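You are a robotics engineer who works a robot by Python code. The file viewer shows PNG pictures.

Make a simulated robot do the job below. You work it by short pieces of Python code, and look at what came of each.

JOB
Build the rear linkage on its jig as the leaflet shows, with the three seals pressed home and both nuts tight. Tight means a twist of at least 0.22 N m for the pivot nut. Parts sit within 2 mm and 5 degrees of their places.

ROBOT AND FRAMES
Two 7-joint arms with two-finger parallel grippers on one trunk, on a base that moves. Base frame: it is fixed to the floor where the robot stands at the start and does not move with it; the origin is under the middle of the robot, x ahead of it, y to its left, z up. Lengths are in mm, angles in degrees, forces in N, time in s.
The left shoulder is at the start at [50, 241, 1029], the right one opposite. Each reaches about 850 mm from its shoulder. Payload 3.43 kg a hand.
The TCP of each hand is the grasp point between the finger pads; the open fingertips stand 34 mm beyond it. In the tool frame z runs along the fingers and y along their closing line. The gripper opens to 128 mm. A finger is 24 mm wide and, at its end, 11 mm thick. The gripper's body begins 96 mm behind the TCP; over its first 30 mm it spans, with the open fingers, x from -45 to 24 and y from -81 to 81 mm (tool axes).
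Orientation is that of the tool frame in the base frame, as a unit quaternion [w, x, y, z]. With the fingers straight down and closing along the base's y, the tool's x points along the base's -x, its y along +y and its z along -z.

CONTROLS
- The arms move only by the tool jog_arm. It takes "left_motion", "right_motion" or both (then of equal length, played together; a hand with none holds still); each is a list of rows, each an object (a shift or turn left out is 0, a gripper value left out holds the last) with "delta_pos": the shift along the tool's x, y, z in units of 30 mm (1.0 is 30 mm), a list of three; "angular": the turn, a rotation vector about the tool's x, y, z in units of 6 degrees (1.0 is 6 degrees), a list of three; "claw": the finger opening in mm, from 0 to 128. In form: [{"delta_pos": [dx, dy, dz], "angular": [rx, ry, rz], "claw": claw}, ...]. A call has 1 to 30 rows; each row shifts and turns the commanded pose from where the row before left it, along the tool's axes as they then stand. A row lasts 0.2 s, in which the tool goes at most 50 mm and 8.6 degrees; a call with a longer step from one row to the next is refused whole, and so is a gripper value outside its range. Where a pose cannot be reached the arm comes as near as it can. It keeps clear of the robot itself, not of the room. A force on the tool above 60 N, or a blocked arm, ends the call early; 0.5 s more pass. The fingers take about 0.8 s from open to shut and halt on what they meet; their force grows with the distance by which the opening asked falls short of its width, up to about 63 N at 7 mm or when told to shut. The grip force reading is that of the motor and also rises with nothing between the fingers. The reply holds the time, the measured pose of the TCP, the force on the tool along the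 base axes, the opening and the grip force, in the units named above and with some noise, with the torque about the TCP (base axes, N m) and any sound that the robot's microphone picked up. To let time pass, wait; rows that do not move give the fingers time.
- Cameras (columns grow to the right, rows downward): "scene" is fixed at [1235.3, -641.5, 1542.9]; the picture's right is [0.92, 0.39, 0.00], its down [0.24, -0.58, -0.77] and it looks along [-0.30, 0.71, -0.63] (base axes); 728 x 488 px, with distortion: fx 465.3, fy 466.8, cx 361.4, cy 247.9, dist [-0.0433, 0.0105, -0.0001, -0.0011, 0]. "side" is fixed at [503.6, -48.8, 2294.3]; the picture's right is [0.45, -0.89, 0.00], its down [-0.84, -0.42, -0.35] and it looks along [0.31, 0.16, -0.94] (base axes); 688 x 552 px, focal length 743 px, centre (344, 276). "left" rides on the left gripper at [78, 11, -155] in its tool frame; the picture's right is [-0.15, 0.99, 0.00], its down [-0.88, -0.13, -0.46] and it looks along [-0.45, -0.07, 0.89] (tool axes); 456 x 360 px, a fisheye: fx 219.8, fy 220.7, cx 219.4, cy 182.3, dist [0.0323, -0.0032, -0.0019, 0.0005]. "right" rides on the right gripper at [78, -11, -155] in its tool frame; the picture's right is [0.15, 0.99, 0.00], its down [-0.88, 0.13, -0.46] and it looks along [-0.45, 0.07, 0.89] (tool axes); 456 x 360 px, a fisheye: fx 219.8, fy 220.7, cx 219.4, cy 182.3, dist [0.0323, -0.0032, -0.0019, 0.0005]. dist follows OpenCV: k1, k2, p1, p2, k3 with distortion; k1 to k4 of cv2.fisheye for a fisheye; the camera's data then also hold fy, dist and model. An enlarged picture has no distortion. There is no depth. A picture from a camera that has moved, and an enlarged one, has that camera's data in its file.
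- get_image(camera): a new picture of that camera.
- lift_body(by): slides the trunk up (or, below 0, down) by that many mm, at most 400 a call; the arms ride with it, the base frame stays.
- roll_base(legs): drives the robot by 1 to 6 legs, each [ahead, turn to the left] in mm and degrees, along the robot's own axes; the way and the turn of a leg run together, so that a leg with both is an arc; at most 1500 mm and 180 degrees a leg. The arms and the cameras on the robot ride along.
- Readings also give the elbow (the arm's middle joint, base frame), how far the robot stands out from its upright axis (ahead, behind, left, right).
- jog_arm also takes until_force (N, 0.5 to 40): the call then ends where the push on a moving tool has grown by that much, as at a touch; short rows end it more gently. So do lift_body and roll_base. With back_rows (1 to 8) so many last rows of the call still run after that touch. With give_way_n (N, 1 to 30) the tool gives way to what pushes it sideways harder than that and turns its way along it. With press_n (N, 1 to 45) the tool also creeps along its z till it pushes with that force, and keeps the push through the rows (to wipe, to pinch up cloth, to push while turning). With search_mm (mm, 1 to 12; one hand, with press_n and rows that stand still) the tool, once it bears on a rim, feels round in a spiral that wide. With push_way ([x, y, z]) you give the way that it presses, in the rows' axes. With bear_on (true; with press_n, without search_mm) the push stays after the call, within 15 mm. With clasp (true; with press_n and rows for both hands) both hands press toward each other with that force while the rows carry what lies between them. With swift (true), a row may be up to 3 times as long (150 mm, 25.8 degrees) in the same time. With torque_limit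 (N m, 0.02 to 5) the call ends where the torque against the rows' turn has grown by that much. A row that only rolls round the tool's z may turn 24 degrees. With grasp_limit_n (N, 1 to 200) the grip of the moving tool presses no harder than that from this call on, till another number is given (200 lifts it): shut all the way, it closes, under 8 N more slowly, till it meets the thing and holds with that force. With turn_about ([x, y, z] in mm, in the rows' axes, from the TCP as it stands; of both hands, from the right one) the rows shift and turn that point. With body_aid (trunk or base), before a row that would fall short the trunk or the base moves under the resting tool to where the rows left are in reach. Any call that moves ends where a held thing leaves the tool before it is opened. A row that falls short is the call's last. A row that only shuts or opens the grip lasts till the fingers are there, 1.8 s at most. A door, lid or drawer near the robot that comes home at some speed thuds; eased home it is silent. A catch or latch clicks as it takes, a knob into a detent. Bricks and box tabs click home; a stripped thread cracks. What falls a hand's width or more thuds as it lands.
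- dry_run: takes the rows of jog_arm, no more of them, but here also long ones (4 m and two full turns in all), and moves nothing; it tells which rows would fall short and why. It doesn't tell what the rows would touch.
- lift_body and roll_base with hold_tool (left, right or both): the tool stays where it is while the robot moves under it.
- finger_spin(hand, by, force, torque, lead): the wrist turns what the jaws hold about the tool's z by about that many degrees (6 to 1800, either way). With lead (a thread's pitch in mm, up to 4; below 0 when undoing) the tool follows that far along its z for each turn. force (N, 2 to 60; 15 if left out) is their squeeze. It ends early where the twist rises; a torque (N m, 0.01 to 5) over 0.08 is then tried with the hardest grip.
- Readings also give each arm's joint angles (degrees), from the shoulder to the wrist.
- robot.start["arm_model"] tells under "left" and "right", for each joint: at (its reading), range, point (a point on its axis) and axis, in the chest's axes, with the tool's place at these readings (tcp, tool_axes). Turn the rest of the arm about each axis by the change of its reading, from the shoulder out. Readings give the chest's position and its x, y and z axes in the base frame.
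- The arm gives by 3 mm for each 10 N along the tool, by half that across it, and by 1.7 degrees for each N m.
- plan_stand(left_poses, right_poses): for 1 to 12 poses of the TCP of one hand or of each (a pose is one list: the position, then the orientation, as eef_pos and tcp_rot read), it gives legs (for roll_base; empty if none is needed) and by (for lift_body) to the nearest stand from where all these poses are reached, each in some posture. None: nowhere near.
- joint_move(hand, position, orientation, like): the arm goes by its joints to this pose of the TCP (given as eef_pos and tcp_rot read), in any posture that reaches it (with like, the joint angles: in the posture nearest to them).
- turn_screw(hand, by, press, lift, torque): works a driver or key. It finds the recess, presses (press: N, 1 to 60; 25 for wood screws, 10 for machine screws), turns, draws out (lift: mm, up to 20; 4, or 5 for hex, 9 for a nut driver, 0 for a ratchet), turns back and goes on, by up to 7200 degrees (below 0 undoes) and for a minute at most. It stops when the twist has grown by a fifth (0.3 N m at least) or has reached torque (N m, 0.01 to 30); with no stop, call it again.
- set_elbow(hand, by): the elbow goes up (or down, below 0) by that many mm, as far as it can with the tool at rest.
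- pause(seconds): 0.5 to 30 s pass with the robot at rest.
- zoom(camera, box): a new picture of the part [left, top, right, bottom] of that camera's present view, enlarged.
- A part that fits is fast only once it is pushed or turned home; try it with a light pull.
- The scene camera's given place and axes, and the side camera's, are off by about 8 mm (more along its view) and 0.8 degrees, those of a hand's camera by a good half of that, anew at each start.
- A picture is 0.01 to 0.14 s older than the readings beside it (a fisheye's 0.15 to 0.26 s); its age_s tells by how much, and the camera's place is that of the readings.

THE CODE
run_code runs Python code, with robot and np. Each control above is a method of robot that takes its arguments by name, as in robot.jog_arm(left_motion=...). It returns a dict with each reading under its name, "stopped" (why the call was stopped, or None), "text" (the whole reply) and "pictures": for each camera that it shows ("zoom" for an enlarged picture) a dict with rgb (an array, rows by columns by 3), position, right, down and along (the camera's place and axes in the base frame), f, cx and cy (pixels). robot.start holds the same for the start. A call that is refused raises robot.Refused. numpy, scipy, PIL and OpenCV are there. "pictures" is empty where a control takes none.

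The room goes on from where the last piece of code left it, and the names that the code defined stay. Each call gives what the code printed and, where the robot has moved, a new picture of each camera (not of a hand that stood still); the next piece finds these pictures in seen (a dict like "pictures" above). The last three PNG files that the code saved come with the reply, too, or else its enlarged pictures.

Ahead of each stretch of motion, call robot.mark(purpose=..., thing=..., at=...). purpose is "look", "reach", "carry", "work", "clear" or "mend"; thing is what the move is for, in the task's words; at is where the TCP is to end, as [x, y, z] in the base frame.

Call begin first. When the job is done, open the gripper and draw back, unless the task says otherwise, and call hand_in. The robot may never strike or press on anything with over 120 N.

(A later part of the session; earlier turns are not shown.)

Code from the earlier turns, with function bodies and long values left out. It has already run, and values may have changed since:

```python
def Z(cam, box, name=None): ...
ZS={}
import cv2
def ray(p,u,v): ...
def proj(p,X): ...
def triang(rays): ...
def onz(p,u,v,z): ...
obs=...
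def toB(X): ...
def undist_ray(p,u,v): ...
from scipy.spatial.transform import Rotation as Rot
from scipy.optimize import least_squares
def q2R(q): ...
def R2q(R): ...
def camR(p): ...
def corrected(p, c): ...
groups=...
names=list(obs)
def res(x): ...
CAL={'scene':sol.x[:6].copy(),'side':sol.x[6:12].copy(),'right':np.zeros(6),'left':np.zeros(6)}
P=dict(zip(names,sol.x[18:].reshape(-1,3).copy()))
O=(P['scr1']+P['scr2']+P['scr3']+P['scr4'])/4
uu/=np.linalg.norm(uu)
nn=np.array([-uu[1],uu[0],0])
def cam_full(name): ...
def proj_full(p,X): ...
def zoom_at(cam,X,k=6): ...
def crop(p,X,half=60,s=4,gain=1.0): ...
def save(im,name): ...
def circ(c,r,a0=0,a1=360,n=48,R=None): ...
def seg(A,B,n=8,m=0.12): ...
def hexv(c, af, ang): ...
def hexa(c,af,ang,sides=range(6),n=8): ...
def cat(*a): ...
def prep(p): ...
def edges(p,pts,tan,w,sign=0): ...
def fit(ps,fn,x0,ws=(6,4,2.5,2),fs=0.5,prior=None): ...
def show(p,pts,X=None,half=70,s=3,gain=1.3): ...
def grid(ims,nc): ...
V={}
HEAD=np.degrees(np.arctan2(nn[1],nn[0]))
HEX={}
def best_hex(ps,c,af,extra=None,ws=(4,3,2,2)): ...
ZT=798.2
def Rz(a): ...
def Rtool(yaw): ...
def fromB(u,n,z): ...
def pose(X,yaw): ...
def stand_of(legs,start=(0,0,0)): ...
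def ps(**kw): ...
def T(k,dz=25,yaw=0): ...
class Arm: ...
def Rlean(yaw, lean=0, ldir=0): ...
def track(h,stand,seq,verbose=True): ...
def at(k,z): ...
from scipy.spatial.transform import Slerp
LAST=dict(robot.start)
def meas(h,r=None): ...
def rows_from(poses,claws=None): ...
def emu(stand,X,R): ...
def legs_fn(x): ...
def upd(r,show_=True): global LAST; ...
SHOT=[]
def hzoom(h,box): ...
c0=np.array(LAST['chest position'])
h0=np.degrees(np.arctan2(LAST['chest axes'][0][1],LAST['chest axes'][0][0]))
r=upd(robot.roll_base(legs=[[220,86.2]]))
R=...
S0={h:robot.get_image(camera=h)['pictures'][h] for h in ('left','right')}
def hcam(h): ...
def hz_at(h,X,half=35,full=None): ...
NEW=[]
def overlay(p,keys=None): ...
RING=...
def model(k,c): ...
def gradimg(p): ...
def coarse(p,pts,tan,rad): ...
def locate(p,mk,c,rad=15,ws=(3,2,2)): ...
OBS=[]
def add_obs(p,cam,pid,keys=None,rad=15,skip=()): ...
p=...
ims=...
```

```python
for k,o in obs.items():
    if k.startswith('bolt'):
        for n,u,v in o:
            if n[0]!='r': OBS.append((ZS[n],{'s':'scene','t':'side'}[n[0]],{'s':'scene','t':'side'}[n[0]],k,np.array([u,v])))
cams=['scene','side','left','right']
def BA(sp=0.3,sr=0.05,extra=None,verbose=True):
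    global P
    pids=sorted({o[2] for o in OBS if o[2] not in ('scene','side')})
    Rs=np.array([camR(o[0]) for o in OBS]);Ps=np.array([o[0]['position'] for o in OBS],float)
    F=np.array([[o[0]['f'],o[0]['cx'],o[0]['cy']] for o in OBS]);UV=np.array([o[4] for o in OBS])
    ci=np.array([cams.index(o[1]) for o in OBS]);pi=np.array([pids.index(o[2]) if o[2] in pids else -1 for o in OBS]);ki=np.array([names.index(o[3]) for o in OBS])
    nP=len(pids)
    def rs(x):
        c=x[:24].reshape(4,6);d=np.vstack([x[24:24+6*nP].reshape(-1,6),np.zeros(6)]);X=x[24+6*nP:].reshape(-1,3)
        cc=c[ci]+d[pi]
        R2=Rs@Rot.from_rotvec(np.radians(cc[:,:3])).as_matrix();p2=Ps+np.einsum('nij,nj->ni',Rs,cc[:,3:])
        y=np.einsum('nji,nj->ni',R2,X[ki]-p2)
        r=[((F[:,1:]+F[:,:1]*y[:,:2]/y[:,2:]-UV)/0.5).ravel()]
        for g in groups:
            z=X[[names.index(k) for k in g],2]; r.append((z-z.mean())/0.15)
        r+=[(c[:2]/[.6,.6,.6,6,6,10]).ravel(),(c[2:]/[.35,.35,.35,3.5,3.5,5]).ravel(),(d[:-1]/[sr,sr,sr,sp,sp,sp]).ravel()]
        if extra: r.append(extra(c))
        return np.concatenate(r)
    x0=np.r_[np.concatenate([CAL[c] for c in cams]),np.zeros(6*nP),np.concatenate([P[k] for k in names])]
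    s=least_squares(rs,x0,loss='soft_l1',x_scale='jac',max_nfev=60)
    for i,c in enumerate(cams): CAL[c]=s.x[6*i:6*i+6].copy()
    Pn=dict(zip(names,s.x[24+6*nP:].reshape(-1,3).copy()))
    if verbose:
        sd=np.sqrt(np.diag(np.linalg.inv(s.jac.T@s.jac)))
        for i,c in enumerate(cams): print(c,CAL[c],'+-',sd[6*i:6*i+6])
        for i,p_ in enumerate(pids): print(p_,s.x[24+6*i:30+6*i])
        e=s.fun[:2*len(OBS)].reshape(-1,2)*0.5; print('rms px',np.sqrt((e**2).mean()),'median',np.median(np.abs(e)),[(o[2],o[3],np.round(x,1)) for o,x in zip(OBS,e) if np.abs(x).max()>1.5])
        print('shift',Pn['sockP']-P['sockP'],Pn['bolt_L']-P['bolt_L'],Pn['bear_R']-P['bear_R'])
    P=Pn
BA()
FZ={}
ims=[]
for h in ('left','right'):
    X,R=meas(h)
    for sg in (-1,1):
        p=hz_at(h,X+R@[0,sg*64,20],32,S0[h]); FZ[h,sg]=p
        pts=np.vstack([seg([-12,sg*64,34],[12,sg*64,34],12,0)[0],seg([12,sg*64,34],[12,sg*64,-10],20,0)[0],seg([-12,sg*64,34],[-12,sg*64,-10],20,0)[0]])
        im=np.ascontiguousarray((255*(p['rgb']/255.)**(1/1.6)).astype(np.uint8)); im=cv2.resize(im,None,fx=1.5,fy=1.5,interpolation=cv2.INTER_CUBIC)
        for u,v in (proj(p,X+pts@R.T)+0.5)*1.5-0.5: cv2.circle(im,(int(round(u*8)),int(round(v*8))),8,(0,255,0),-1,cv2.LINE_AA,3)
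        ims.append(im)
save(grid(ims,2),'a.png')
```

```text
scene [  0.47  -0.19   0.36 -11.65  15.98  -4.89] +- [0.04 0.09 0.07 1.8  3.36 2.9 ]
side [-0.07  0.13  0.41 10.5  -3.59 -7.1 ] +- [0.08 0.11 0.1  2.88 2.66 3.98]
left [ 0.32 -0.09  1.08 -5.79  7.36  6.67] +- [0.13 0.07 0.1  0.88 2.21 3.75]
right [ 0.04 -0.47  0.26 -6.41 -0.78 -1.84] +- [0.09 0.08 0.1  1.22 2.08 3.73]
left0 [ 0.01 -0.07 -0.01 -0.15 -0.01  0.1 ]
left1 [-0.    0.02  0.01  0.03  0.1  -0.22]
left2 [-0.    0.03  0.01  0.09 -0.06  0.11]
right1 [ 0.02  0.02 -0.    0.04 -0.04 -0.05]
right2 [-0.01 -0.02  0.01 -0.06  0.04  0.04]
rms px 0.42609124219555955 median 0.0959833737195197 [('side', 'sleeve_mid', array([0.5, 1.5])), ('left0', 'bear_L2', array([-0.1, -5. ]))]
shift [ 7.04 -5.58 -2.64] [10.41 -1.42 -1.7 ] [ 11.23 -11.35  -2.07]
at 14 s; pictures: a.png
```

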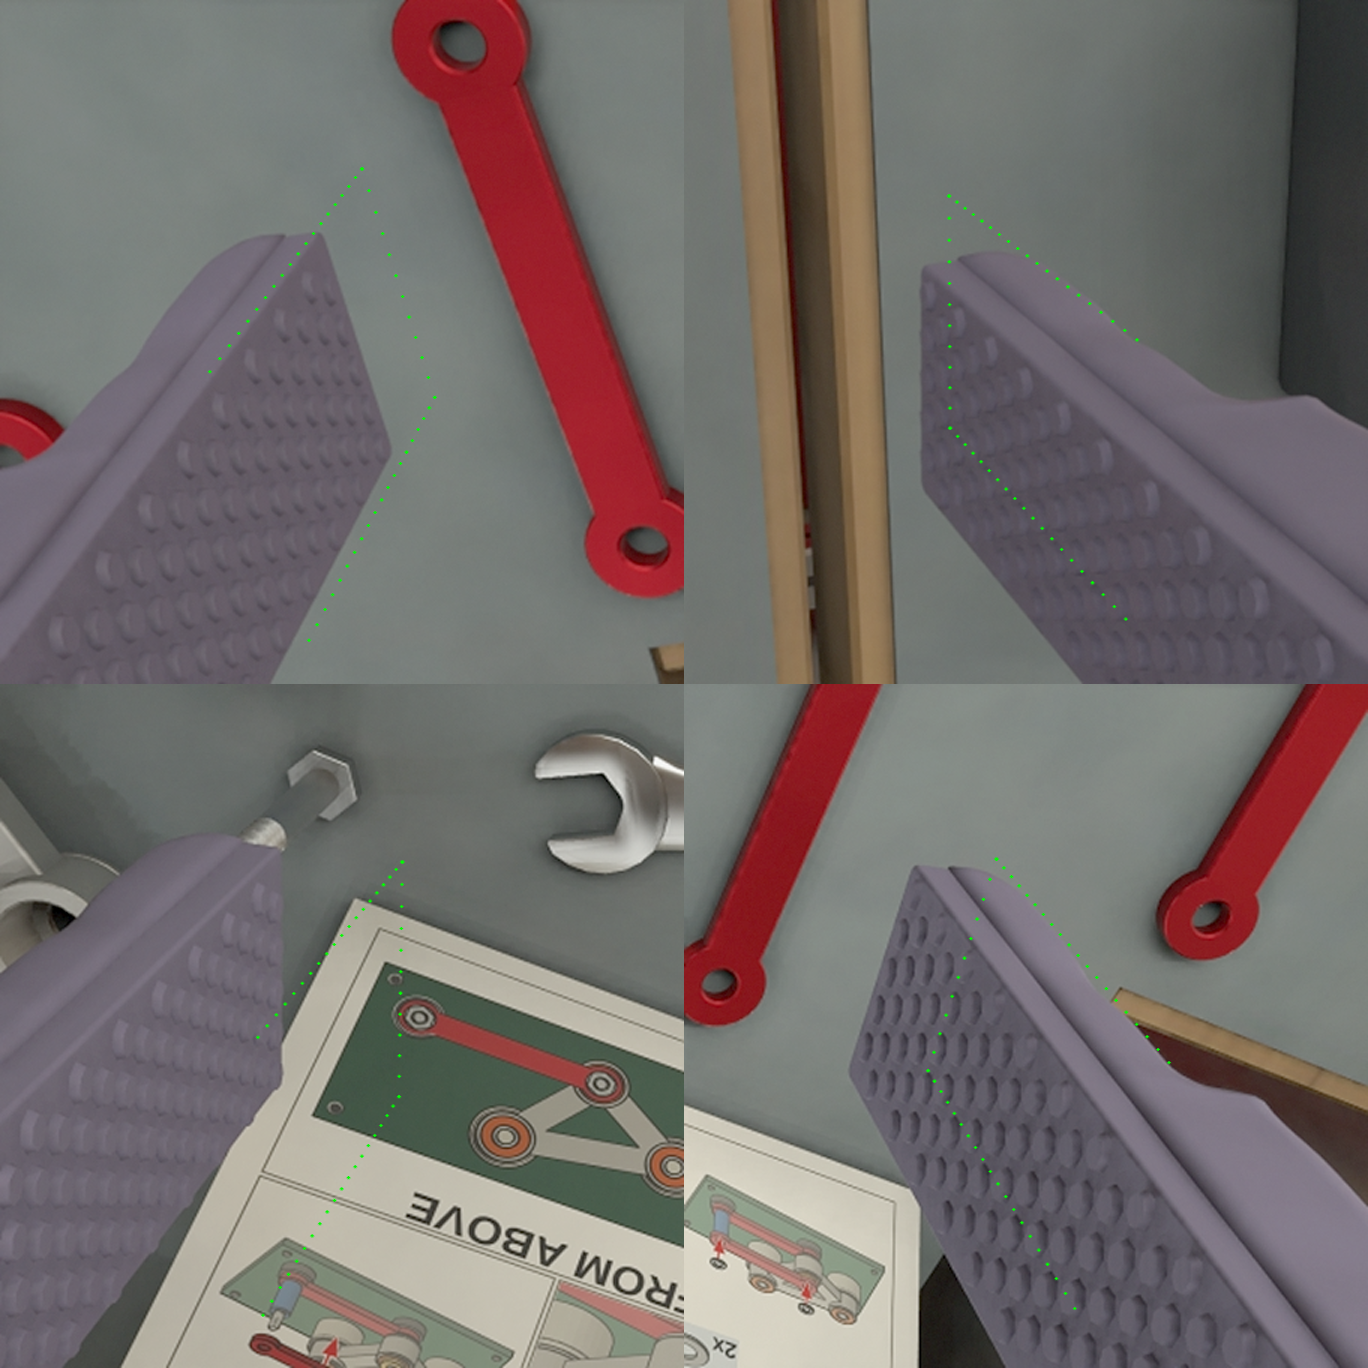

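```python
FC={('left',-1):[(321,233),(391,452)],('left',1):[(238,268),(238,487)],('right',-1):[(281,164),(282,401)],('right',1):[(230,182),(165,389)]}
for h in ('left','right'):
    X,R=meas(h)
    for sg in (-1,1):
        raw=FZ[h,sg]['raw']
        for (u,v),x in zip(FC[h,sg],(12,-12)):
            uv=(np.array([u,v])+.5)/1.5-.5
            o,d=ray(raw,*uv); o=R.T@(o-X); d=R.T@d
            print(h,sg,x,o+d*(34-o[2])/d[2])
for p in [SHOT[0],SHOT[1],NEW[0]['raw'],SHOT[3],NEW[3]['raw']]:
    X,R=p['tcp']; print(p['hand'],R.T@(p['position']-X),np.array2string((R.T@camR(p))[:,[0,2]].T.ravel(),precision=4))
for h in ('left','right'):
    p=robot.start['pictures'][h];X,R=meas(h,robot.start); print(h,R.T@(p['position']-X),np.array2string((R.T@camR(p))[:,[0,2]].T.ravel(),precision=4))
```

```text
left -1 12 [ 11.75 -64.27  34.  ]
left -1 -12 [-12.34 -64.16  34.  ]
left 1 12 [13.22 68.88 34.  ]
left 1 -12 [-10.45  69.09  34.  ]
right -1 12 [ 11.28 -66.63  34.  ]
right -1 -12 [-12.66 -66.63  34.  ]
right 1 12 [10.42 63.87 34.  ]
right 1 -12 [-13.05  63.85  34.  ]
left [  78.59   11.79 -155.15] [-0.1471  0.9891 -0.0015 -0.4518 -0.0658  0.8897]
left [  78.3    12.74 -155.25] [-0.1472  0.9891  0.0014 -0.451  -0.0684  0.8899]
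left [  78.36   10.97 -156.34] [-0.1462  0.9893 -0.0007 -0.4528 -0.0663  0.8891]
right [  77.12  -11.   -154.6 ] [ 0.1477  0.989  -0.0029 -0.4484  0.0696  0.8911]
right [  76.86  -11.8  -155.7 ] [ 0.1442  0.9895 -0.0014 -0.4517  0.0671  0.8896]
left [  77.85   11.41 -155.9 ] [-0.1477  0.989   0.0005 -0.4489 -0.0675  0.891 ]
right [  75.8   -10.39 -154.22] [ 0.1443  0.9895  0.0014 -0.4527  0.0647  0.8893]
at 14 s; pictures: none, as the robot has not moved
```

```python
FOBS=[]
for h in ('left','right'):
    X,R=meas(h)
    for sg in (-1,1):
        for (u,v),x in zip(FC[h,sg],(11.7,-11.7)):
            FOBS.append((FZ[h,sg]['raw'],h,X+R@[x,sg*64.4,34],(np.array([u,v])+.5)/1.5-.5))
def fing(c):
    return np.concatenate([(proj(corrected(raw,c[cams.index(h)]),X)-uv)/4 for raw,h,X,uv in FOBS])
OBS=[o for o in OBS if not (o[2]=='left0' and o[3]=='bear_L2')]
OBS_all=list(OBS)
BA(sp=3,sr=0.3,extra=fing); print(fing(np.array([CAL[c] for c in cams]))*4)
BA(sp=0.3,sr=0.05,extra=fing); print(fing(np.array([CAL[c] for c in cams]))*4)
```

```text
scene [ 0.44 -0.67  0.   -4.57 11.67  4.28] +- [0.04 0.14 0.11 2.92 2.35 3.28]
side [-0.07  0.03 -0.16  5.21 -1.29 -1.74] +- [0.08 0.12 0.16 3.44 2.61 4.19]
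left [ 0.11 -0.    0.55 -2.47  0.58  6.97] +- [0.21 0.19 0.18 0.78 0.79 0.86]
right [ 0.08 -0.13 -0.23  2.09 -0.62  2.19] +- [0.2  0.21 0.17 0.87 0.77 0.87]
left0 [-0.01 -0.21  0.12 -2.65  0.37  1.32]
left1 [ 0.09  0.1  -0.02 -0.15 -0.72 -2.97]
left2 [ 0.03  0.12 -0.01  1.56  0.36  0.68]
right1 [ 0.06 -0.09 -0.05 -0.17 -0.93 -0.42]
right2 [-0.05 -0.13 -0.05 -1.49  2.41  0.07]
rms px 0.2755710965676761 median 0.08802557616341744 []
shift [-3.62  5.12 -0.85] [-7.17  2.2  -0.99] [-6.02 10.82 -0.8 ]
[-0.08 -1.22  0.72 -0.43 -0.44 -0.28 -0.38  2.49  0.57  1.17  0.11 -0.73  0.33 -1.2  -0.33  0.32]
scene [ 0.44 -0.7  -0.04 -4.17 13.51  3.94] +- [0.04 0.06 0.06 1.06 1.09 1.32]
side [-0.05 -0.04 -0.21  8.02  0.16 -1.17] +- [0.08 0.11 0.06 2.92 2.18 1.38]
left [ 0.27  0.19  0.53 -3.28  1.06  7.  ] +- [0.12 0.08 0.07 0.4  0.55 0.75]
right [-0.03 -0.24 -0.4   2.19 -0.95  2.33] +- [0.12 0.09 0.07 0.53 0.52 0.77]
left0 [-0.04 -0.81  0.02 -0.33  0.17  0.05]
left1 [ 0.06 -0.   -0.03 -0.1  -0.14 -0.28]
left2 [ 0.    0.11  0.    0.32 -0.08  0.17]
right1 [ 0.05  0.   -0.02 -0.05 -0.06 -0.04]
right2 [-0.09 -0.1   0.01 -0.99  0.17  0.05]
rms px 0.29371117207567404 median 0.12038987478209151 []
shift [ 0.15 -1.26 -1.49] [-0.33 -1.15 -1.57] [ 0.38 -0.5  -1.66]
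[ 0.66 -1.13  1.11 -0.01  0.22  0.38  0.09  3.08  3.2  -0.6   2.43 -2.53  3.43 -0.48  2.2   1.01]
at 14 s; pictures: none, as the robot has not moved
```

```python
BA(sp=3,sr=0.3,extra=fing,verbose=False)
def reframe():
    global O,uu,nn,HEAD,ZT
    O=(P['scr1']+P['scr2']+P['scr3']+P['scr4'])/4
    uu=(P['scr2']-P['scr1']+P['scr4']-P['scr3']);uu[2]=0;uu/=np.linalg.norm(uu)
    nn=np.array([-uu[1],uu[0],0]);HEAD=np.degrees(np.arctan2(nn[1],nn[0]))
H0=HEAD; reframe(); ZT=P['nut_L'][2]-8; print(HEAD,H0,ZT,P['bolt_L'],P['sockP'],np.linalg.norm(P['sockP']-P['sockQ']))
for k in HEX: HEX[k][4]+=HEAD-H0
def plan(h,wps,start=None,tau=0.3):
    # wps: dicts X, R, claw, v (mm/s), w (deg/s)
    X0,R0=start or meas(h); Xs=[X0];Rs=[R0];Cs=[CLAW[h]];ts=[0.]
    for w in wps:
        X=np.array(w.get('X',Xs[-1]),float);R=w.get('R',Rs[-1]);c=w.get('claw',Cs[-1])
        ang=np.degrees(Rot.from_matrix(Rs[-1].T@R).magnitude())
        ts.append(ts[-1]+max(np.linalg.norm(X-Xs[-1])/w.get('v',200),ang/w.get('w',39),w.get('t',0.01)));Xs.append(X);Rs.append(R);Cs.append(c)
    n=max(1,int(np.ceil((ts[-1]+2*tau)/0.2-1e-6))); ts=np.array(ts)*(n*0.2-2*tau)/ts[-1]
    Xs=np.array(Xs); k=np.linspace(-tau,tau,21); wk=np.cos(k/max(tau,1e-6)*np.pi/2*0.95); wk/=wk.sum()
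    sl=Slerp(ts,Rot.from_matrix(np.array(Rs))); poses=[];cl=[]
    for i in range(n+1):
        tt=np.clip(i*0.2-tau+k,0,ts[-1])
        X=np.array([np.interp(tt,ts,Xs[:,j])@wk for j in range(3)])
        poses.append((X,sl(min(float(tt@wk),ts[-1])).as_matrix())); cl.append(round(float(np.interp(min(tt.max(),ts[-1]),ts,Cs)),1))
    # give the claw in steps over 3 mm only
    out=[None];last=CLAW[h]
    for i in range(1,n+1):
        nxt=cl[i]
        tg=Cs[int(np.clip(np.searchsorted(ts,min(i*0.2,ts[-1])-1e-6),1,len(Cs)-1))]
        if abs(tg-last)>1e-6 and (abs(nxt-last)>=4 or abs(nxt-tg)<1e-6):
            if abs(nxt-tg)<4: nxt=tg
            out.append(nxt);last=nxt
        else: out.append(None)
    return rows_from(poses,out),Cs[-1]
CLAW={'left':128,'right':128}
def brief(h,r):
    X,R=meas(h,r)
    print('t',r['time'],h,X,'B',toB(X)[:2],'yaw %.1f'%yaw_of(R),'z',R[:,2]*57.3,'F',r[h+'_wrist_force'],'T',r[h+'_torque'],'w',r[h+'_width'],'g',r[h+'_grasp_force'],'q',np.round(r[h+'_joint angles']).astype(int),'STOP '+str(r['stopped']) if r['stopped'] else '')
    for l in r['text'].split('\n'):
        if not l.startswith(('time','left_','right_','trunk','robot x','stands out','chest')): print('  >',l)
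def yaw_of(R): return (np.degrees(np.arctan2(R[1,1],R[0,1]))-90-HEAD+180)%360-180
def RT(yaw): return Rtool(HEAD+yaw)
def jog(h,rows,**kw):
    r=upd(robot.jog_arm(**{h+'_motion':rows},**kw),False)
    for x in rows:
        if 'claw' in x: CLAW[h]=x['claw']
    brief(h,r); return r
def go(h,wps,tau=0.3,check=True,**kw):
    rows,c=plan(h,wps,tau=tau)
    if check:
        for j in range(0,1):
            t=robot.dry_run(**{h+'_motion':rows[:30]})['text']
            if 'every row is in reach' not in t: raise RuntimeError(t)
    for j in range(0,len(rows),30):
        r=jog(h,rows[j:j+30],**kw)
        if r['stopped']: break
    return r
def mark(p,t,X): robot.mark(purpose=p,thing=t,at=[round(float(v),1) for v in X])
mark('reach','left bolt',at('bolt_L',ZT+74))
wp=[dict(X=at('bolt_L',ZT+135),R=RT(0),claw=32)]
print(plan('left',wp)[0])
r=go('left',wp)
```

```text
38.48140862695734 38.510850638041944 794.909025297956 [677.53 453.19 872.78] [821.67  63.63 816.04] 125.76722876094107
[{'delta_pos': [-0.039334171396806644, 0.03474354003253048, 0.1046280479019718], 'angular': [0.00012390041907982895, -0.00035498133335421373, -0.0054073963668265475], 'claw': 108.8}, {'delta_pos': [-0.19984495996989876, 0.17634432940761027, 0.5313752689738059], 'angular': [0.0006292479229371546, -0.0018028289843852847, -0.02746231980161046], 'claw': 89.6}, {'delta_pos': [-0.3610721015114713, 0.31699183960913124, 0.9581686564189248], 'angular': [0.00113459542679448, -0.0032506766354163594, -0.04951724323639025], 'claw': 70.4}, {'delta_pos': [-0.4019583737020119, 0.3496537996731541, 1.0628977910651858], 'angular': [0.0012584958458743071, -0.0036056579687705637, -0.05492463960321919], 'claw': 51.2}, {'delta_pos': [-0.4035618680490968, 0.3474773259788001, 1.0630039297451535], 'angular': [0.0012584958458743086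, -0.0036056579687705702, -0.05492463960321819], 'claw': 32.0}, {'delta_pos': [-0.36526500251359023, 0.3112973014323868, 0.9584464153368267], 'angular': [0.0011345954267944784, -0.003250676635416357, -0.04951724323639208]}, {'delta_pos': [-0.20328811414622347, 0.1716567053215942, 0.5316041056854084], 'angular': [0.0006292479229371531, -0.0018028289843852836, -0.027462319801608497]}, {'delta_pos': [-0.04010519996180476, 0.03369128756935696, 0.1046794588216005], 'angular': [0.00012390041907983163, -0.0003549813333542172, -0.005407396366828673]}]
t 16.3 left [677.2 453.8 928.4] B [-425.68   96.35] yaw -0.2 z [  0.11  -0.32 -57.3 ] F [-0.1, 0.5, 0.2] T [0.02, 0.02, 0.01] w 32.1 g 0.1 q [ 110   49 -110   74  104  -89    9] 
  > left joints allow a turn about the tool's z of: [180.0, -170.0]
at 16 s; pictures: scene, left, side
```

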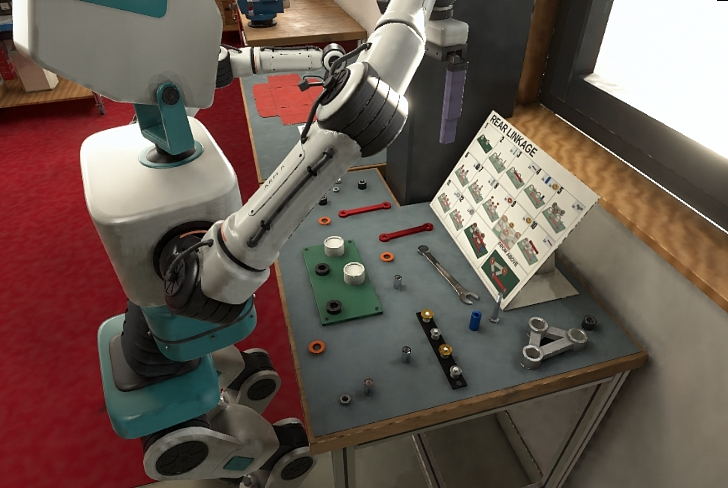

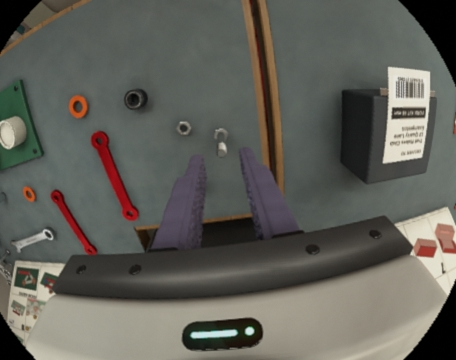

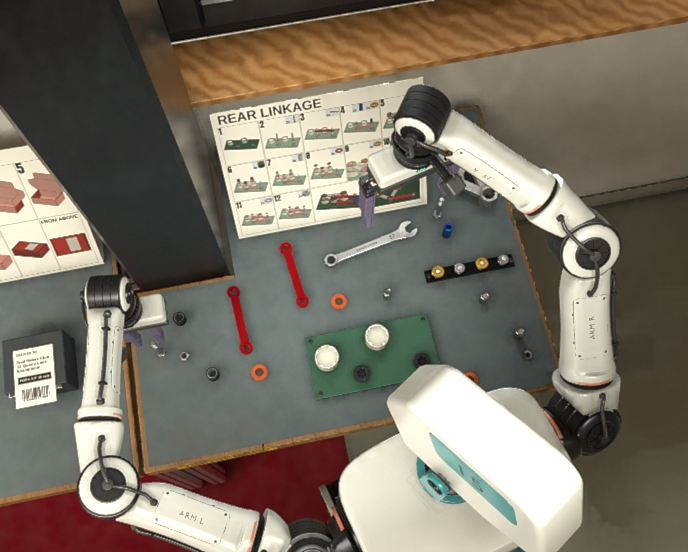

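```python
def view(p,pts=None,s=2,gain=1.5):
    im=np.ascontiguousarray((255*(p['rgb']/255.)**(1/gain)).astype(np.uint8)); im=cv2.resize(im,None,fx=s,fy=s,interpolation=cv2.INTER_CUBIC)
    if pts is not None:
        for u,v in (proj(p,pts)+0.5)*s-0.5:
            if abs(u)<1e4 and abs(v)<1e4: cv2.circle(im,(int(round(u*8)),int(round(v*8))),8,(0,255,0),-1,cv2.LINE_AA,3)
    return im
def padpts(h,w=None,z0=-10):
    X,R=meas(h); w=w or LAST[h+'_width']; out=[]
    for sg in (-1,1):
        y=sg*(w/2+0.3)
        out+=[seg([-11.7,y,34],[11.7,y,34],12,0)[0],seg([11.7,y,34],[11.7,y,z0],20,0)[0],seg([-11.7,y,34],[-11.7,y,z0],20,0)[0]]
    return X+np.vstack(out)@R.T
h='left';X,R=meas(h); full=hcam(h); print(R.T@(full['position']-X),np.array2string((R.T@camR(full))[:,[0,2]].T.ravel(),precision=4))
p=hz_at(h,X+R@[0,0,40],38,full); pL1=p
save(view(p,np.vstack([padpts(h),circ(P['bolt_L'],4)[0],hexa(at('bolt_L',ZT+6.5),17,HEX['bolt_L'][4])[0]])),'a.png')
ims=[]
for k in ['nut_L','bear_L1','seal_L','linkL_n','linkL_f']:
    ims.append(add_obs(hz_at(h,P[k],32,full),h,'left3',[k],rad=20))
ims.append(add_obs(hz_at(h,P['seal_mid'],32,full),h,'left3',['seal_mid','linkR_n'],rad=10))
save(grid(ims,3),'b.png')
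BA(sp=3,sr=0.3,extra=fing)
```

```text
[  77.45   11.46 -156.02] [-0.1454  0.9894 -0.     -0.4502 -0.0662  0.8905]
scene [ 0.43 -0.68 -0.   -4.41 11.95  4.23] +- [0.04 0.13 0.1  2.85 2.13 3.19]
side [-0.07  0.05 -0.18  4.68 -0.99 -1.55] +- [0.08 0.12 0.15 3.3  2.52 3.8 ]
left [ 0.14  0.03  0.56 -2.6   0.7   6.96] +- [0.18 0.16 0.17 0.68 0.7  0.86]
right [ 0.08 -0.13 -0.23  2.09 -0.63  2.21] +- [0.2  0.21 0.17 0.87 0.77 0.87]
left0 [ 0.   -0.22  0.17 -2.96  0.22  1.46]
left1 [ 0.06  0.07 -0.04 -0.14 -0.8  -2.56]
left2 [-0.02  0.09 -0.04  1.58 -0.3   0.92]
left3 [ 0.06  0.08  0.03  0.08  1.36 -0.69]
right1 [ 0.06 -0.1  -0.06 -0.36 -0.88 -0.34]
right2 [-0.05 -0.13 -0.06 -1.46  2.17  0.27]
rms px 0.274972878994055 median 0.08765226298065443 []
shift [-0.1  -0.18 -0.44] [-0.21 -0.19 -0.44] [ 0.   -0.07 -0.42]
at 16 s; pictures: a.png, b.png
```

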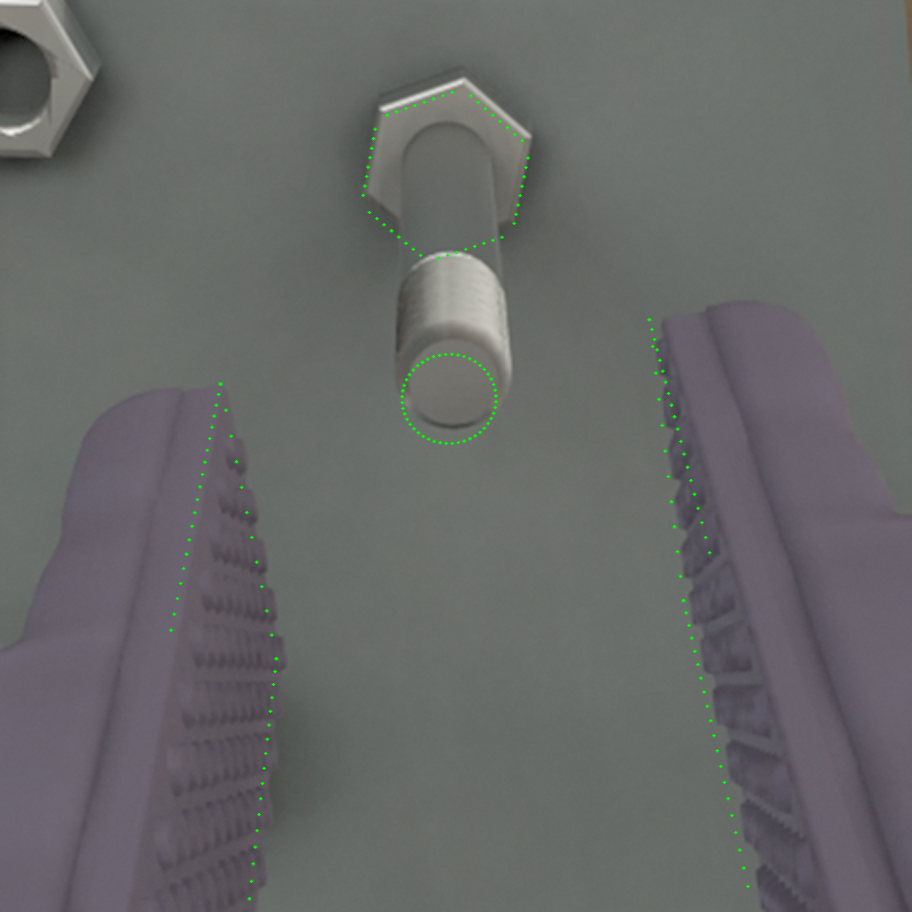

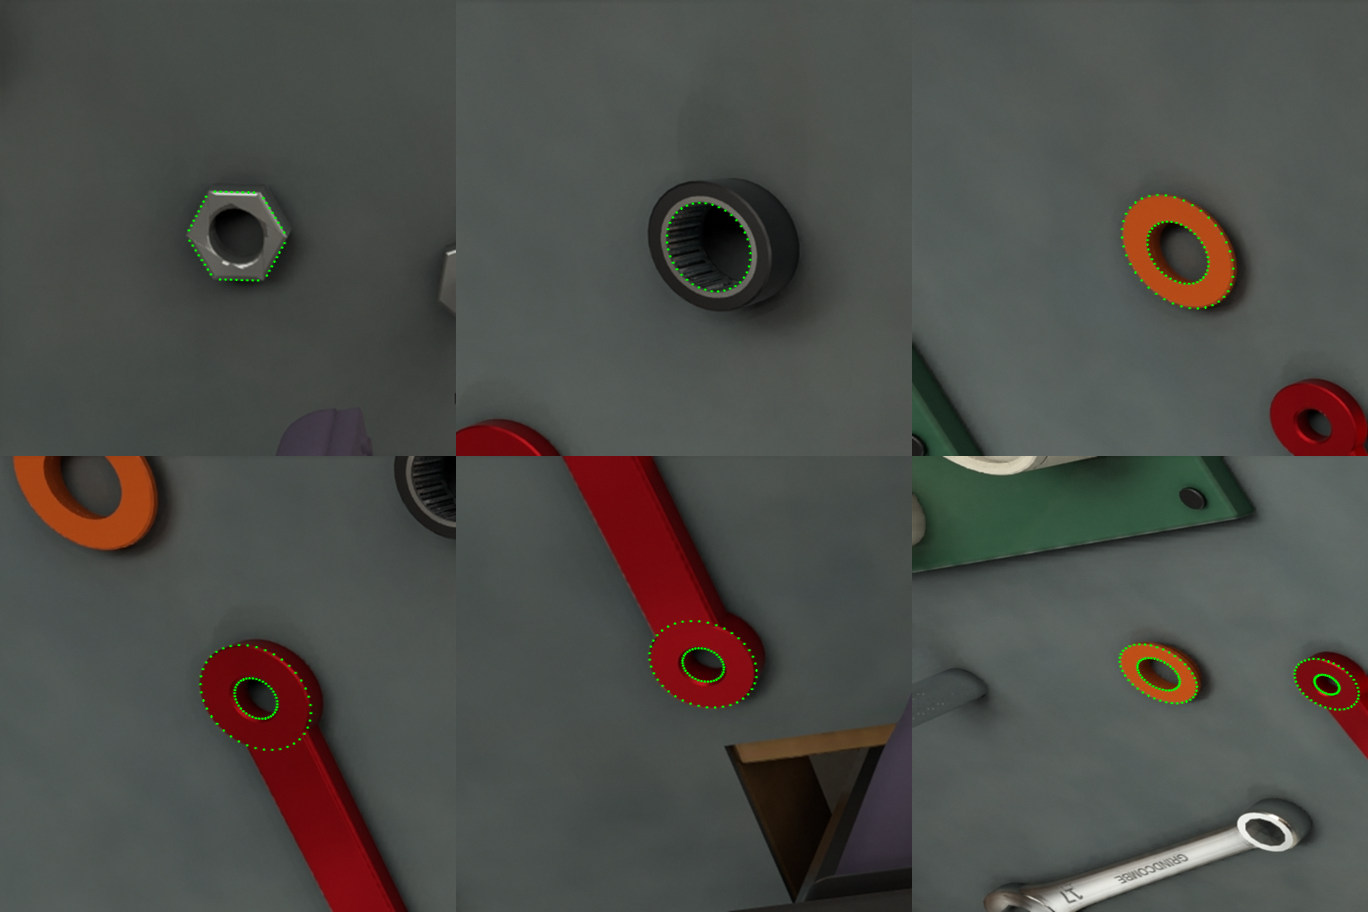

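```python
NOM={}
for h,ps_ in [('left',[SHOT[0],SHOT[1],NEW[0]['raw'],pL1['raw']]),('right',[SHOT[3],NEW[3]['raw']])]:
    L=[(p['tcp'],p) for p in ps_]+[(meas(h,robot.start),robot.start['pictures'][h])]
    NOM[h]=(np.mean([t[1].T@(p['position']-t[0]) for t,p in L],0),Rot.from_matrix([t[1].T@camR(p) for t,p in L]).mean().as_matrix())
    print(h,NOM[h][0])
def via_tcp(raw):
    X,R=raw['tcp'];t,Rm=NOM[raw['hand']];q=dict(raw);q['position']=X+R@t;q['right'],q['down'],q['along']=(R@Rm).T;return q
FOBS=[]
for h in ('left','right'):
    for sg in (-1,1):
        raw=FZ[h,sg]['raw'];X,R=raw['tcp']
        for (u,v),x in zip(FC[h,sg],(11.7,-11.7)):
            FOBS.append((via_tcp(raw),h,X+R@[x,sg*64.5,34],(np.array([u,v])+.5)/1.5-.5))
raw=pL1['raw'];X,R=raw['tcp']
for sg,uv in [(-1,(226,387)),(1,(661,320))]: FOBS.append((via_tcp(raw),'left',X+R@[11.7,sg*16.5,34],(np.array(uv)+.5)/2-.5))
def fing(c):
    return np.concatenate([(proj(corrected(raw,c[cams.index(h)]),X)-uv)/1.0 for raw,h,X,uv in FOBS])
OBS_given=list(OBS)
OBS=[(via_tcp(o[0]),)+tuple(o[1:]) if o[1] in ('left','right') else o for o in OBS_given]
BA(sp=2,sr=0.2,extra=fing); print(fing(np.array([CAL[c] for c in cams])))
```

```text
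left [  78.11   11.67 -155.73]
right [  76.59  -11.06 -154.84]
scene [ 0.43 -0.65  0.02 -5.54 12.25  3.25] +- [0.04 0.08 0.07 2.03 1.58 2.59]
side [-0.07  0.06 -0.14  5.36 -0.58 -2.21] +- [0.08 0.11 0.1  3.13 2.34 2.94]
left [ 0.15  0.06  0.59 -3.3   1.23  6.26] +- [0.15 0.12 0.07 0.46 0.52 0.23]
right [ 0.09 -0.12 -0.19  1.36 -0.31  1.05] +- [0.18 0.17 0.09 0.67 0.64 0.25]
left0 [ 0.01 -0.22  0.11 -2.99  0.02  1.44]
left1 [ 0.07 -0.03 -0.04  0.47 -0.89 -1.37]
left2 [-0.06  0.08 -0.05  0.98 -0.31  0.63]
left3 [ 0.09  0.07 -0.03 -0.08  1.25 -0.46]
right1 [ 0.16 -0.01 -0.16 -0.44 -1.45 -0.49]
right2 [-0.1  -0.16  0.01 -1.85  1.33 -0.26]
rms px 0.27740861675305245 median 0.09292932809293575 []
shift [-0.2  -0.98  0.4 ] [ 0.05 -0.85  0.39] [-0.12 -1.36  0.39]
[-0.17 -0.38  0.61  0.44 -0.03 -0.45  0.24  2.31  0.34  0.97 -0.29 -1.03  0.34 -0.69 -0.34  0.71  0.33 -0.68 -1.7   0.07]
at 16 s; pictures: none, as the robot has not moved
```

```python
def mount(h):
    t,Rm=NOM[h];c=CAL[h]; return t+Rm@c[3:6],Rm@Rot.from_rotvec(np.radians(c[:3])).as_matrix()
MNT={h:mount(h) for h in ('left','right')}
def set_pose(p,h,tcp):
    X,R=tcp;t,Rm=MNT[h];q=dict(p);q['position']=X+R@t;q['right'],q['down'],q['along']=(R@Rm).T;return q
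def look(h,Xw,half=32):
    tcp=meas(h); full=set_pose(S0[h],h,tcp); u,v=proj_full(full,Xw)
    u=np.clip(u,half,456-half);v=np.clip(v,half,360-half)
    raw=hzoom(h,[u-half,v-half,u+half,v+half]); q=set_pose(raw,h,tcp); q['raw']=raw; q['cam']=h
    return q
def tool(h,Xw):
    X,R=meas(h); return (np.asarray(Xw)-X)@R
def sides_toward(p,c,ang,thr=-0.45):
    d=p['position']-c; d=d[:2]/np.linalg.norm(d[:2]); a=np.radians(ang+60*(np.arange(6)+1))
    return [i for i in range(6) if np.cos(a[i])*d[0]+np.sin(a[i])*d[1]>thr]
def arc_to(p,c,r,half=90,away=False,n=24):
    d=p['position']-np.asarray(c); a=np.degrees(np.arctan2(d[1],d[0]))+(180 if away else 0); return circ(c,r,a-half,a+half,n)
def fit_head(p,c,ang,rad=15):
    sd=sides_toward(p,c,ang,-0.75); z=c[2]
    c,e,fr=locate(p,lambda c:hexa(c,16.5,ang,sd),c,rad)
    fn=lambda x,p_:hexa(np.r_[x[:2],z],x[3],x[2],sd,n=12)
    x,e,n=fit(p,fn,np.r_[c[:2],ang,16.7],ws=(3,2,2)); return np.r_[x[:2],z],x[2],x[3],e,fn(x,p)[0]
p=look('left',P['bolt_L']-[0,0,30],30)
c,a,af,e,pts=fit_head(p,at('bolt_L',ZT+6.5),HEX['bolt_L'][4]); print(c,a,af,e,tool('left',c))
t,e2,fr=locate(p,lambda c:circ(c,3.5),P['bolt_L'],15); x,e2,n=fit(p,lambda x,p_:circ(np.r_[x[:2],t[2]],x[2]),np.r_[t[:2],3.5],ws=(3,2)); print(x,e2,tool('left',np.r_[x[:2],t[2]]),ZT,t[2])
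save(view(p,np.vstack([pts,circ(np.r_[x[:2],t[2]],x[2])[0],padpts('left')])),'a.png')
```

```text
[676.19 452.31 801.41] -11.402755492155675 16.615600112059106 0.20363835896764523 [  1.46   0.17 127.  ]
[676.82 452.23   3.68] 0.3140431657228868 [ 1.16 -0.69 55.68] 794.909025297956 872.7270546681927
at 16 s; pictures: a.png
```

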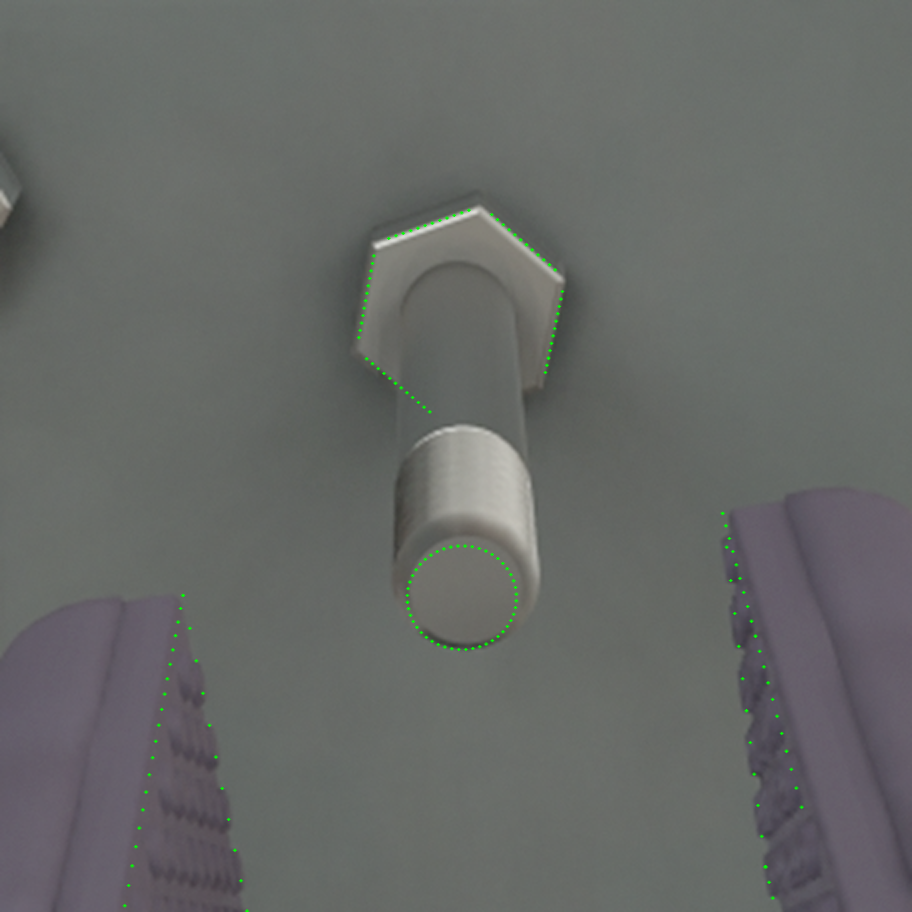

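```python
tgt=np.array([676.5,452.3,ZT+72])
r=go('left',[dict(X=tgt,R=RT(0),claw=22,v=100)],tau=0.2)
p=look('left',at('bolt_L',ZT+35),34)
c,a,af,e,pts=fit_head(p,np.r_[676.2,452.3,ZT+6.5],HEX['bolt_L'][4]); print(c,a,af,e,tool('left',c))
t,e2,fr=locate(p,lambda c:circ(c,3.65),np.r_[676.8,452.2,P['bolt_L'][2]],15); print(t,e2,tool('left',t))
save(view(p,np.vstack([pts,circ(t,3.65)[0],padpts('left')])),'a.png')
```

```text
t 17.8 left [675.9 451.9 869.2] B [-425.     94.15] yaw -0.1 z [ -0.18   0.18 -57.3 ] F [0.0, 0.1, 0.4] T [-0.01, 0.0, 0.0] w 22.3 g 0.0 q [ 105   50 -112   76  102  -82   10] 
  > left joints allow a turn about the tool's z of: [180.0, -160.0]
[674.23 451.88 801.41] -11.246257734091266 16.678134770945874 0.23446653640366394 [ 1.28  0.72 67.8 ]
[674.94 452.16 872.73] 0.5638599479684432 [ 0.59  0.82 -3.52]
at 18 s; pictures: scene, left, side, a.png
```

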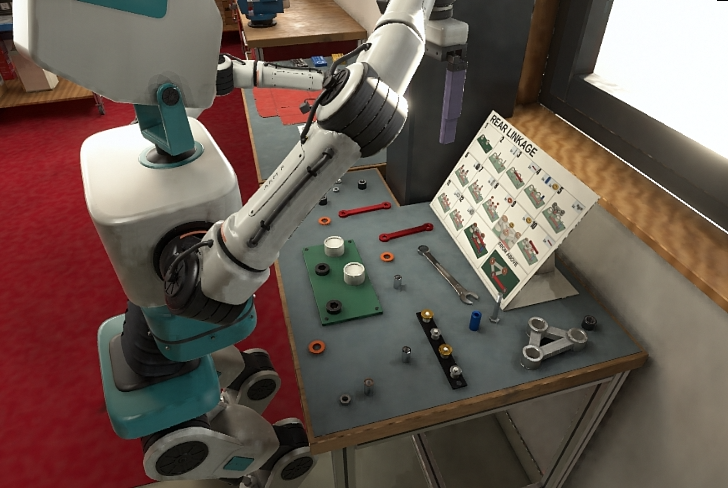

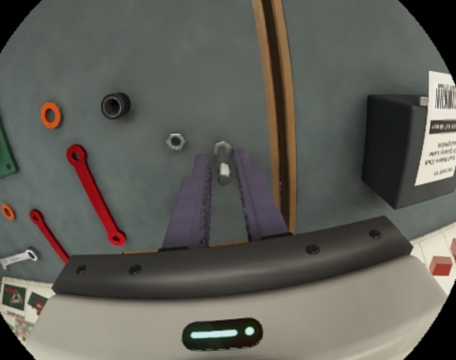

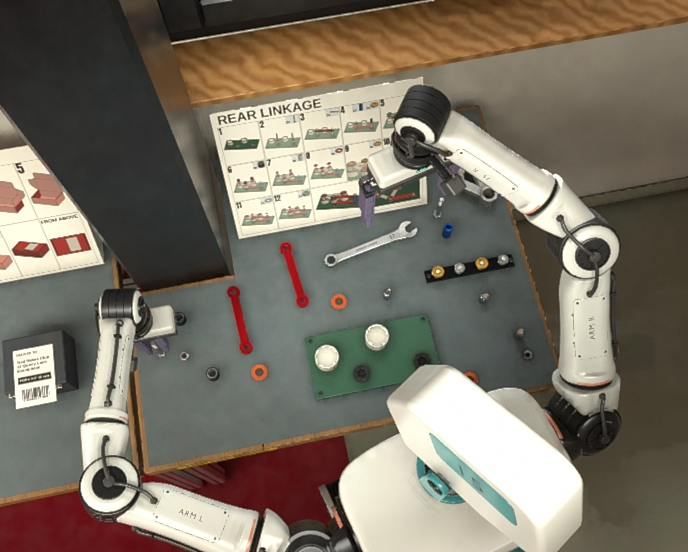

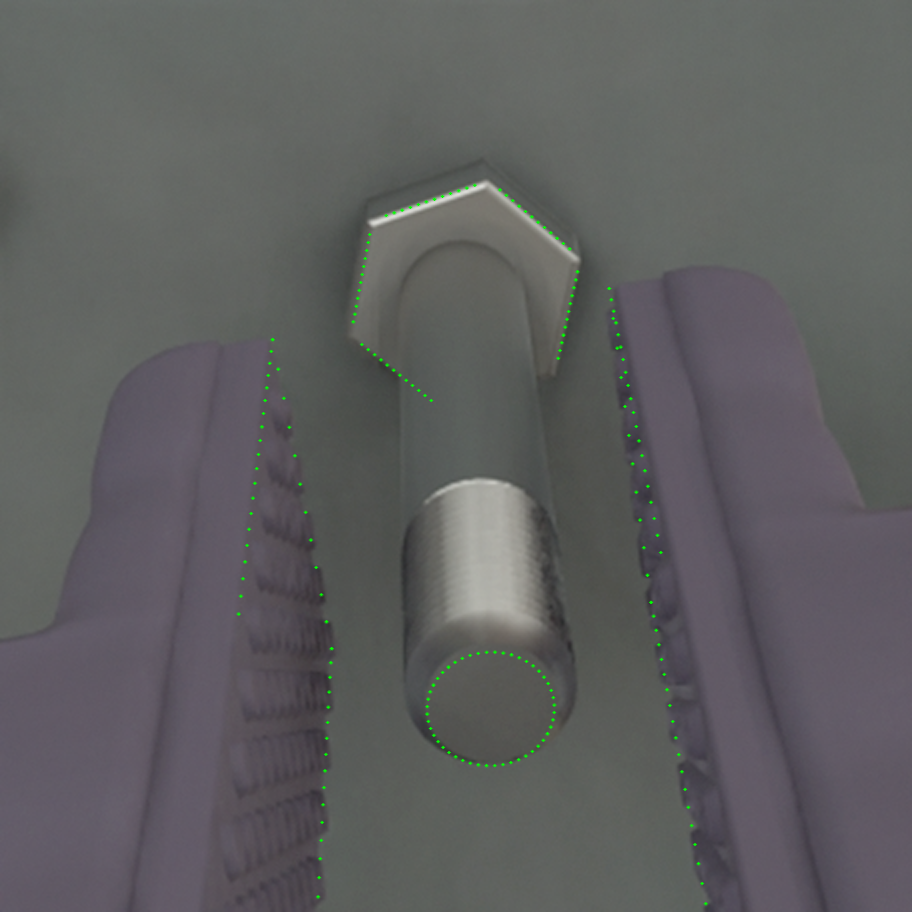

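```python
def solve_tcp(h,obs_,tcp):
    X,R=tcp
    def mk(x): return X+x[:3],Rot.from_rotvec(np.radians(x[3:])).as_matrix()@R
    def rs(x):
        t=mk(x); return np.concatenate([(proj(set_pose(raw,h,t),Xk)-uv)/0.4 for raw,Xk,uv in obs_]+[x[:3]/3,x[3:]/0.25])
    s=least_squares(rs,np.zeros(6),loss='soft_l1'); sd=np.sqrt(np.diag(np.linalg.inv(s.jac.T@s.jac)))
    return mk(s.x),s.x,sd,np.abs(s.fun[:-6]).max()*0.4
def pnp(h,keys,rad=22,half=30,verbose=True):
    ob=[];ims=[]
    for k in keys:
        p=look(h,P[k],half); c,e,fr=locate(p,lambda c:model(k,c),P[k],rad)
        ims.append(view(p,model(k,c)[0],1))
        if fr>0.6 and e<0.6: ob.append((p['raw'],P[k],proj(p,c)))
    t,x,sd,mx=solve_tcp(h,ob,meas(h))
    if verbose: print('pnp',len(ob),t[0],'d',x,'sd',sd,'max px %.1f'%mx,'z',t[1][:,2]*57.3)
    return t,ims
o3=[o for o in OBS_given if o[2]=='left3']
t3=solve_tcp('left',[(o[0],P[o[3]],o[4]) for o in o3],o3[0][0]['tcp']);print(t3[0][0],t3[1:],t3[0][1][:,2]*57.3)
t4,ims=pnp('left',['nut_L','bear_L1','seal_L','linkL_n','linkL_f','seal_mid'])
print('true delta',t4[0]-t3[0][0],'commanded',tgt-o3[0][0]['tcp'][0],'read',meas('left')[0]-o3[0][0]['tcp'][0])
full=hcam('left'); print('cam-given delta',full['position']-o3[0][0]['position'], 'true cam delta',t4[0]+t4[1]@MNT['left'][0]-t3[0][0]-t3[0][1]@MNT['left'][0])
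print(LAST['chest position'],LAST['chest axes'],LAST['left_joint angles'])
save(grid(ims,3),'a.png')
```

```text
[677.75 454.27 929.32] (array([ 0.55,  0.47,  0.92, -0.  ,  0.12,  0.05]), array([0.19, 0.17, 0.31, 0.07, 0.06, 0.03]), np.float64(0.4409850256453183)) [ -0.    -0.33 -57.3 ]
pnp 5 [679.03 453.22 868.64] d [ 3.13  1.32 -0.56  0.04  0.14 -0.14] sd [0.14 0.2  0.37 0.06 0.09 0.05] max px 0.5 z [ -0.32   0.22 -57.3 ]
true delta [  1.28  -1.05 -60.68] commanded [ -0.7   -1.5  -61.49] read [ -1.3  -1.9 -59.2]
cam-given delta [  0.   -3.3 -60.3] true cam delta [  2.09  -2.43 -60.71]
[632.3, -198.3, 1097.6] [[0.6148, 0.7887, 0.0001], [-0.7887, 0.6148, 0.0], [-0.0001, 0.0, 1.0]] [104.6, 49.9, -112.2, 76.4, 101.5, -81.8, 10.2]
at 18 s; pictures: a.png
```

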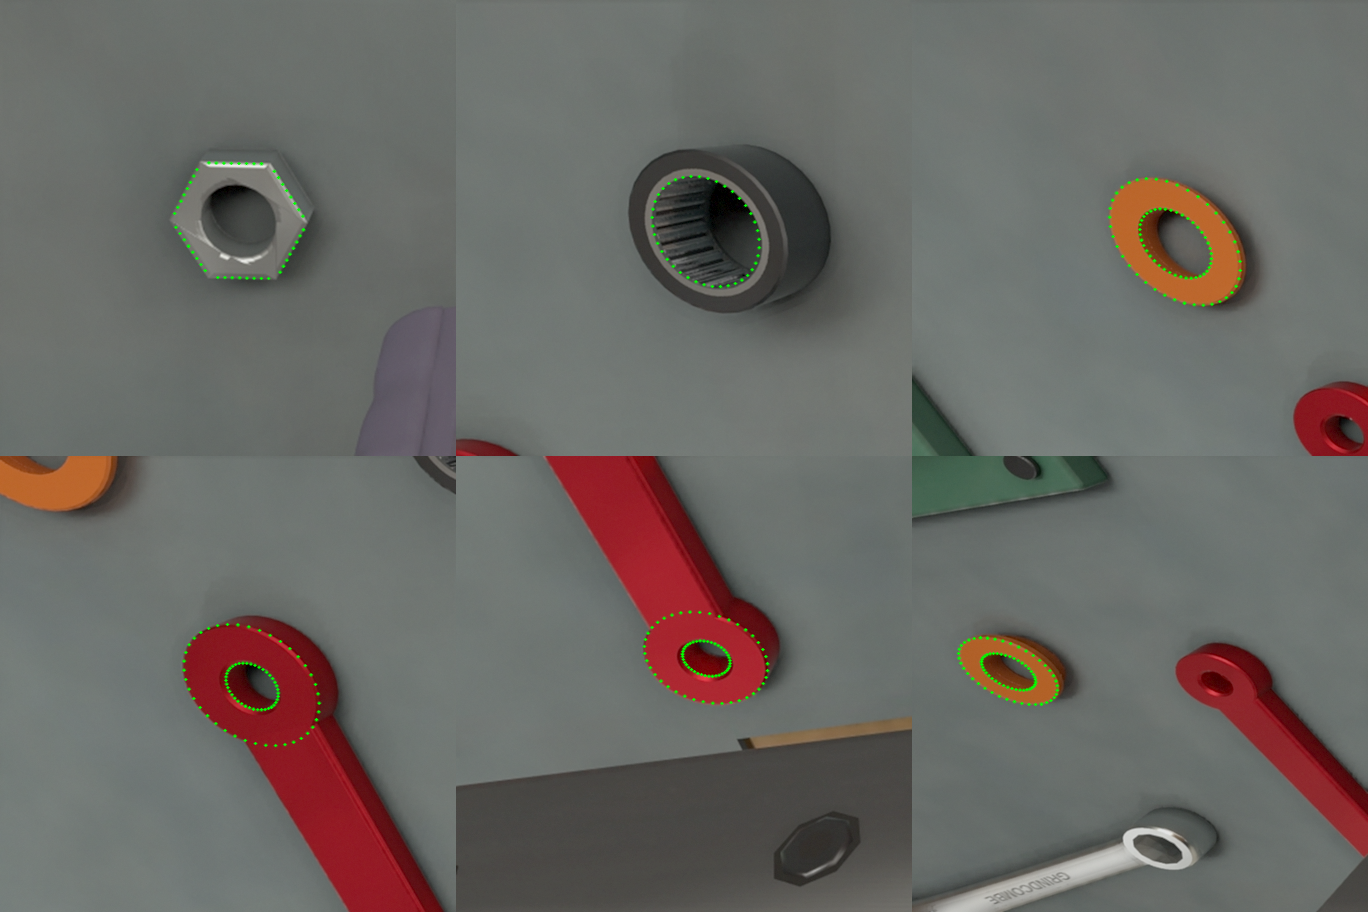

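```python
def row(d=(0,0,0),a=(0,0,0),claw=None):
    r={'delta_pos':[float(v)/30 for v in d],'angular':[float(v)/6 for v in a]}
    if claw is not None: r['claw']=float(claw)
    return r
r=jog('left',[row((0.8,0.6,0)),row(claw=0)],grasp_limit_n=40)
t5,ims=pnp('left',['nut_L','bear_L1','seal_L','linkL_n','linkL_f','seal_mid'])
print('moved (tool)',(t5[0]-t4[0])@t4[1],LAST['chest position'])
p=look('left',at('bolt_L',ZT+35),34); p=dict(set_pose(p['raw'],'left',t5),raw=p['raw'])
c,a,af,e,pts=fit_head(p,at('bolt_L',ZT+6.5),HEX['bolt_L'][4]); print(c,a,af,e,(c-t5[0])@t5[1])
t,e2,fr=locate(p,lambda c:circ(c,3.65),P['bolt_L'],15); print(t,e2,(t-t5[0])@t5[1])
save(view(p,np.vstack([pts,circ(t,3.65)[0]])),'a.png')
```

```text
t 19.0 left [675.2 451.8 869.4] B [-425.36   93.54] yaw 0.4 z [ -0.18   0.18 -57.3 ] F [-0.6, 0.3, -0.9] T [-0.01, -0.02, -0.01] w 9.0 g 41.9 q [ 104   50 -112   76  102  -82   11] 
  > left joints allow a turn about the tool's z of: [180.0, -160.0]
pnp 5 [677.23 453.2  866.84] d [ 2.03  1.4  -2.56  0.1   0.13  0.06] sd [0.1  0.11 0.27 0.07 0.08 0.03] max px 1.6 z [ -0.32   0.27 -57.3 ]
moved (tool) [1.43 1.09 1.8 ] [632.4, -198.3, 1097.6]
[676.42 453.08 801.41] -11.333067291522365 16.499598122761235 0.03823078808632771 [ 0.62 -0.05 65.44]
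[677.24 453.34 872.73] 0.5094295736307345 [-0.09  0.14 -5.88]
at 19 s; pictures: scene, left, side, a.png
```

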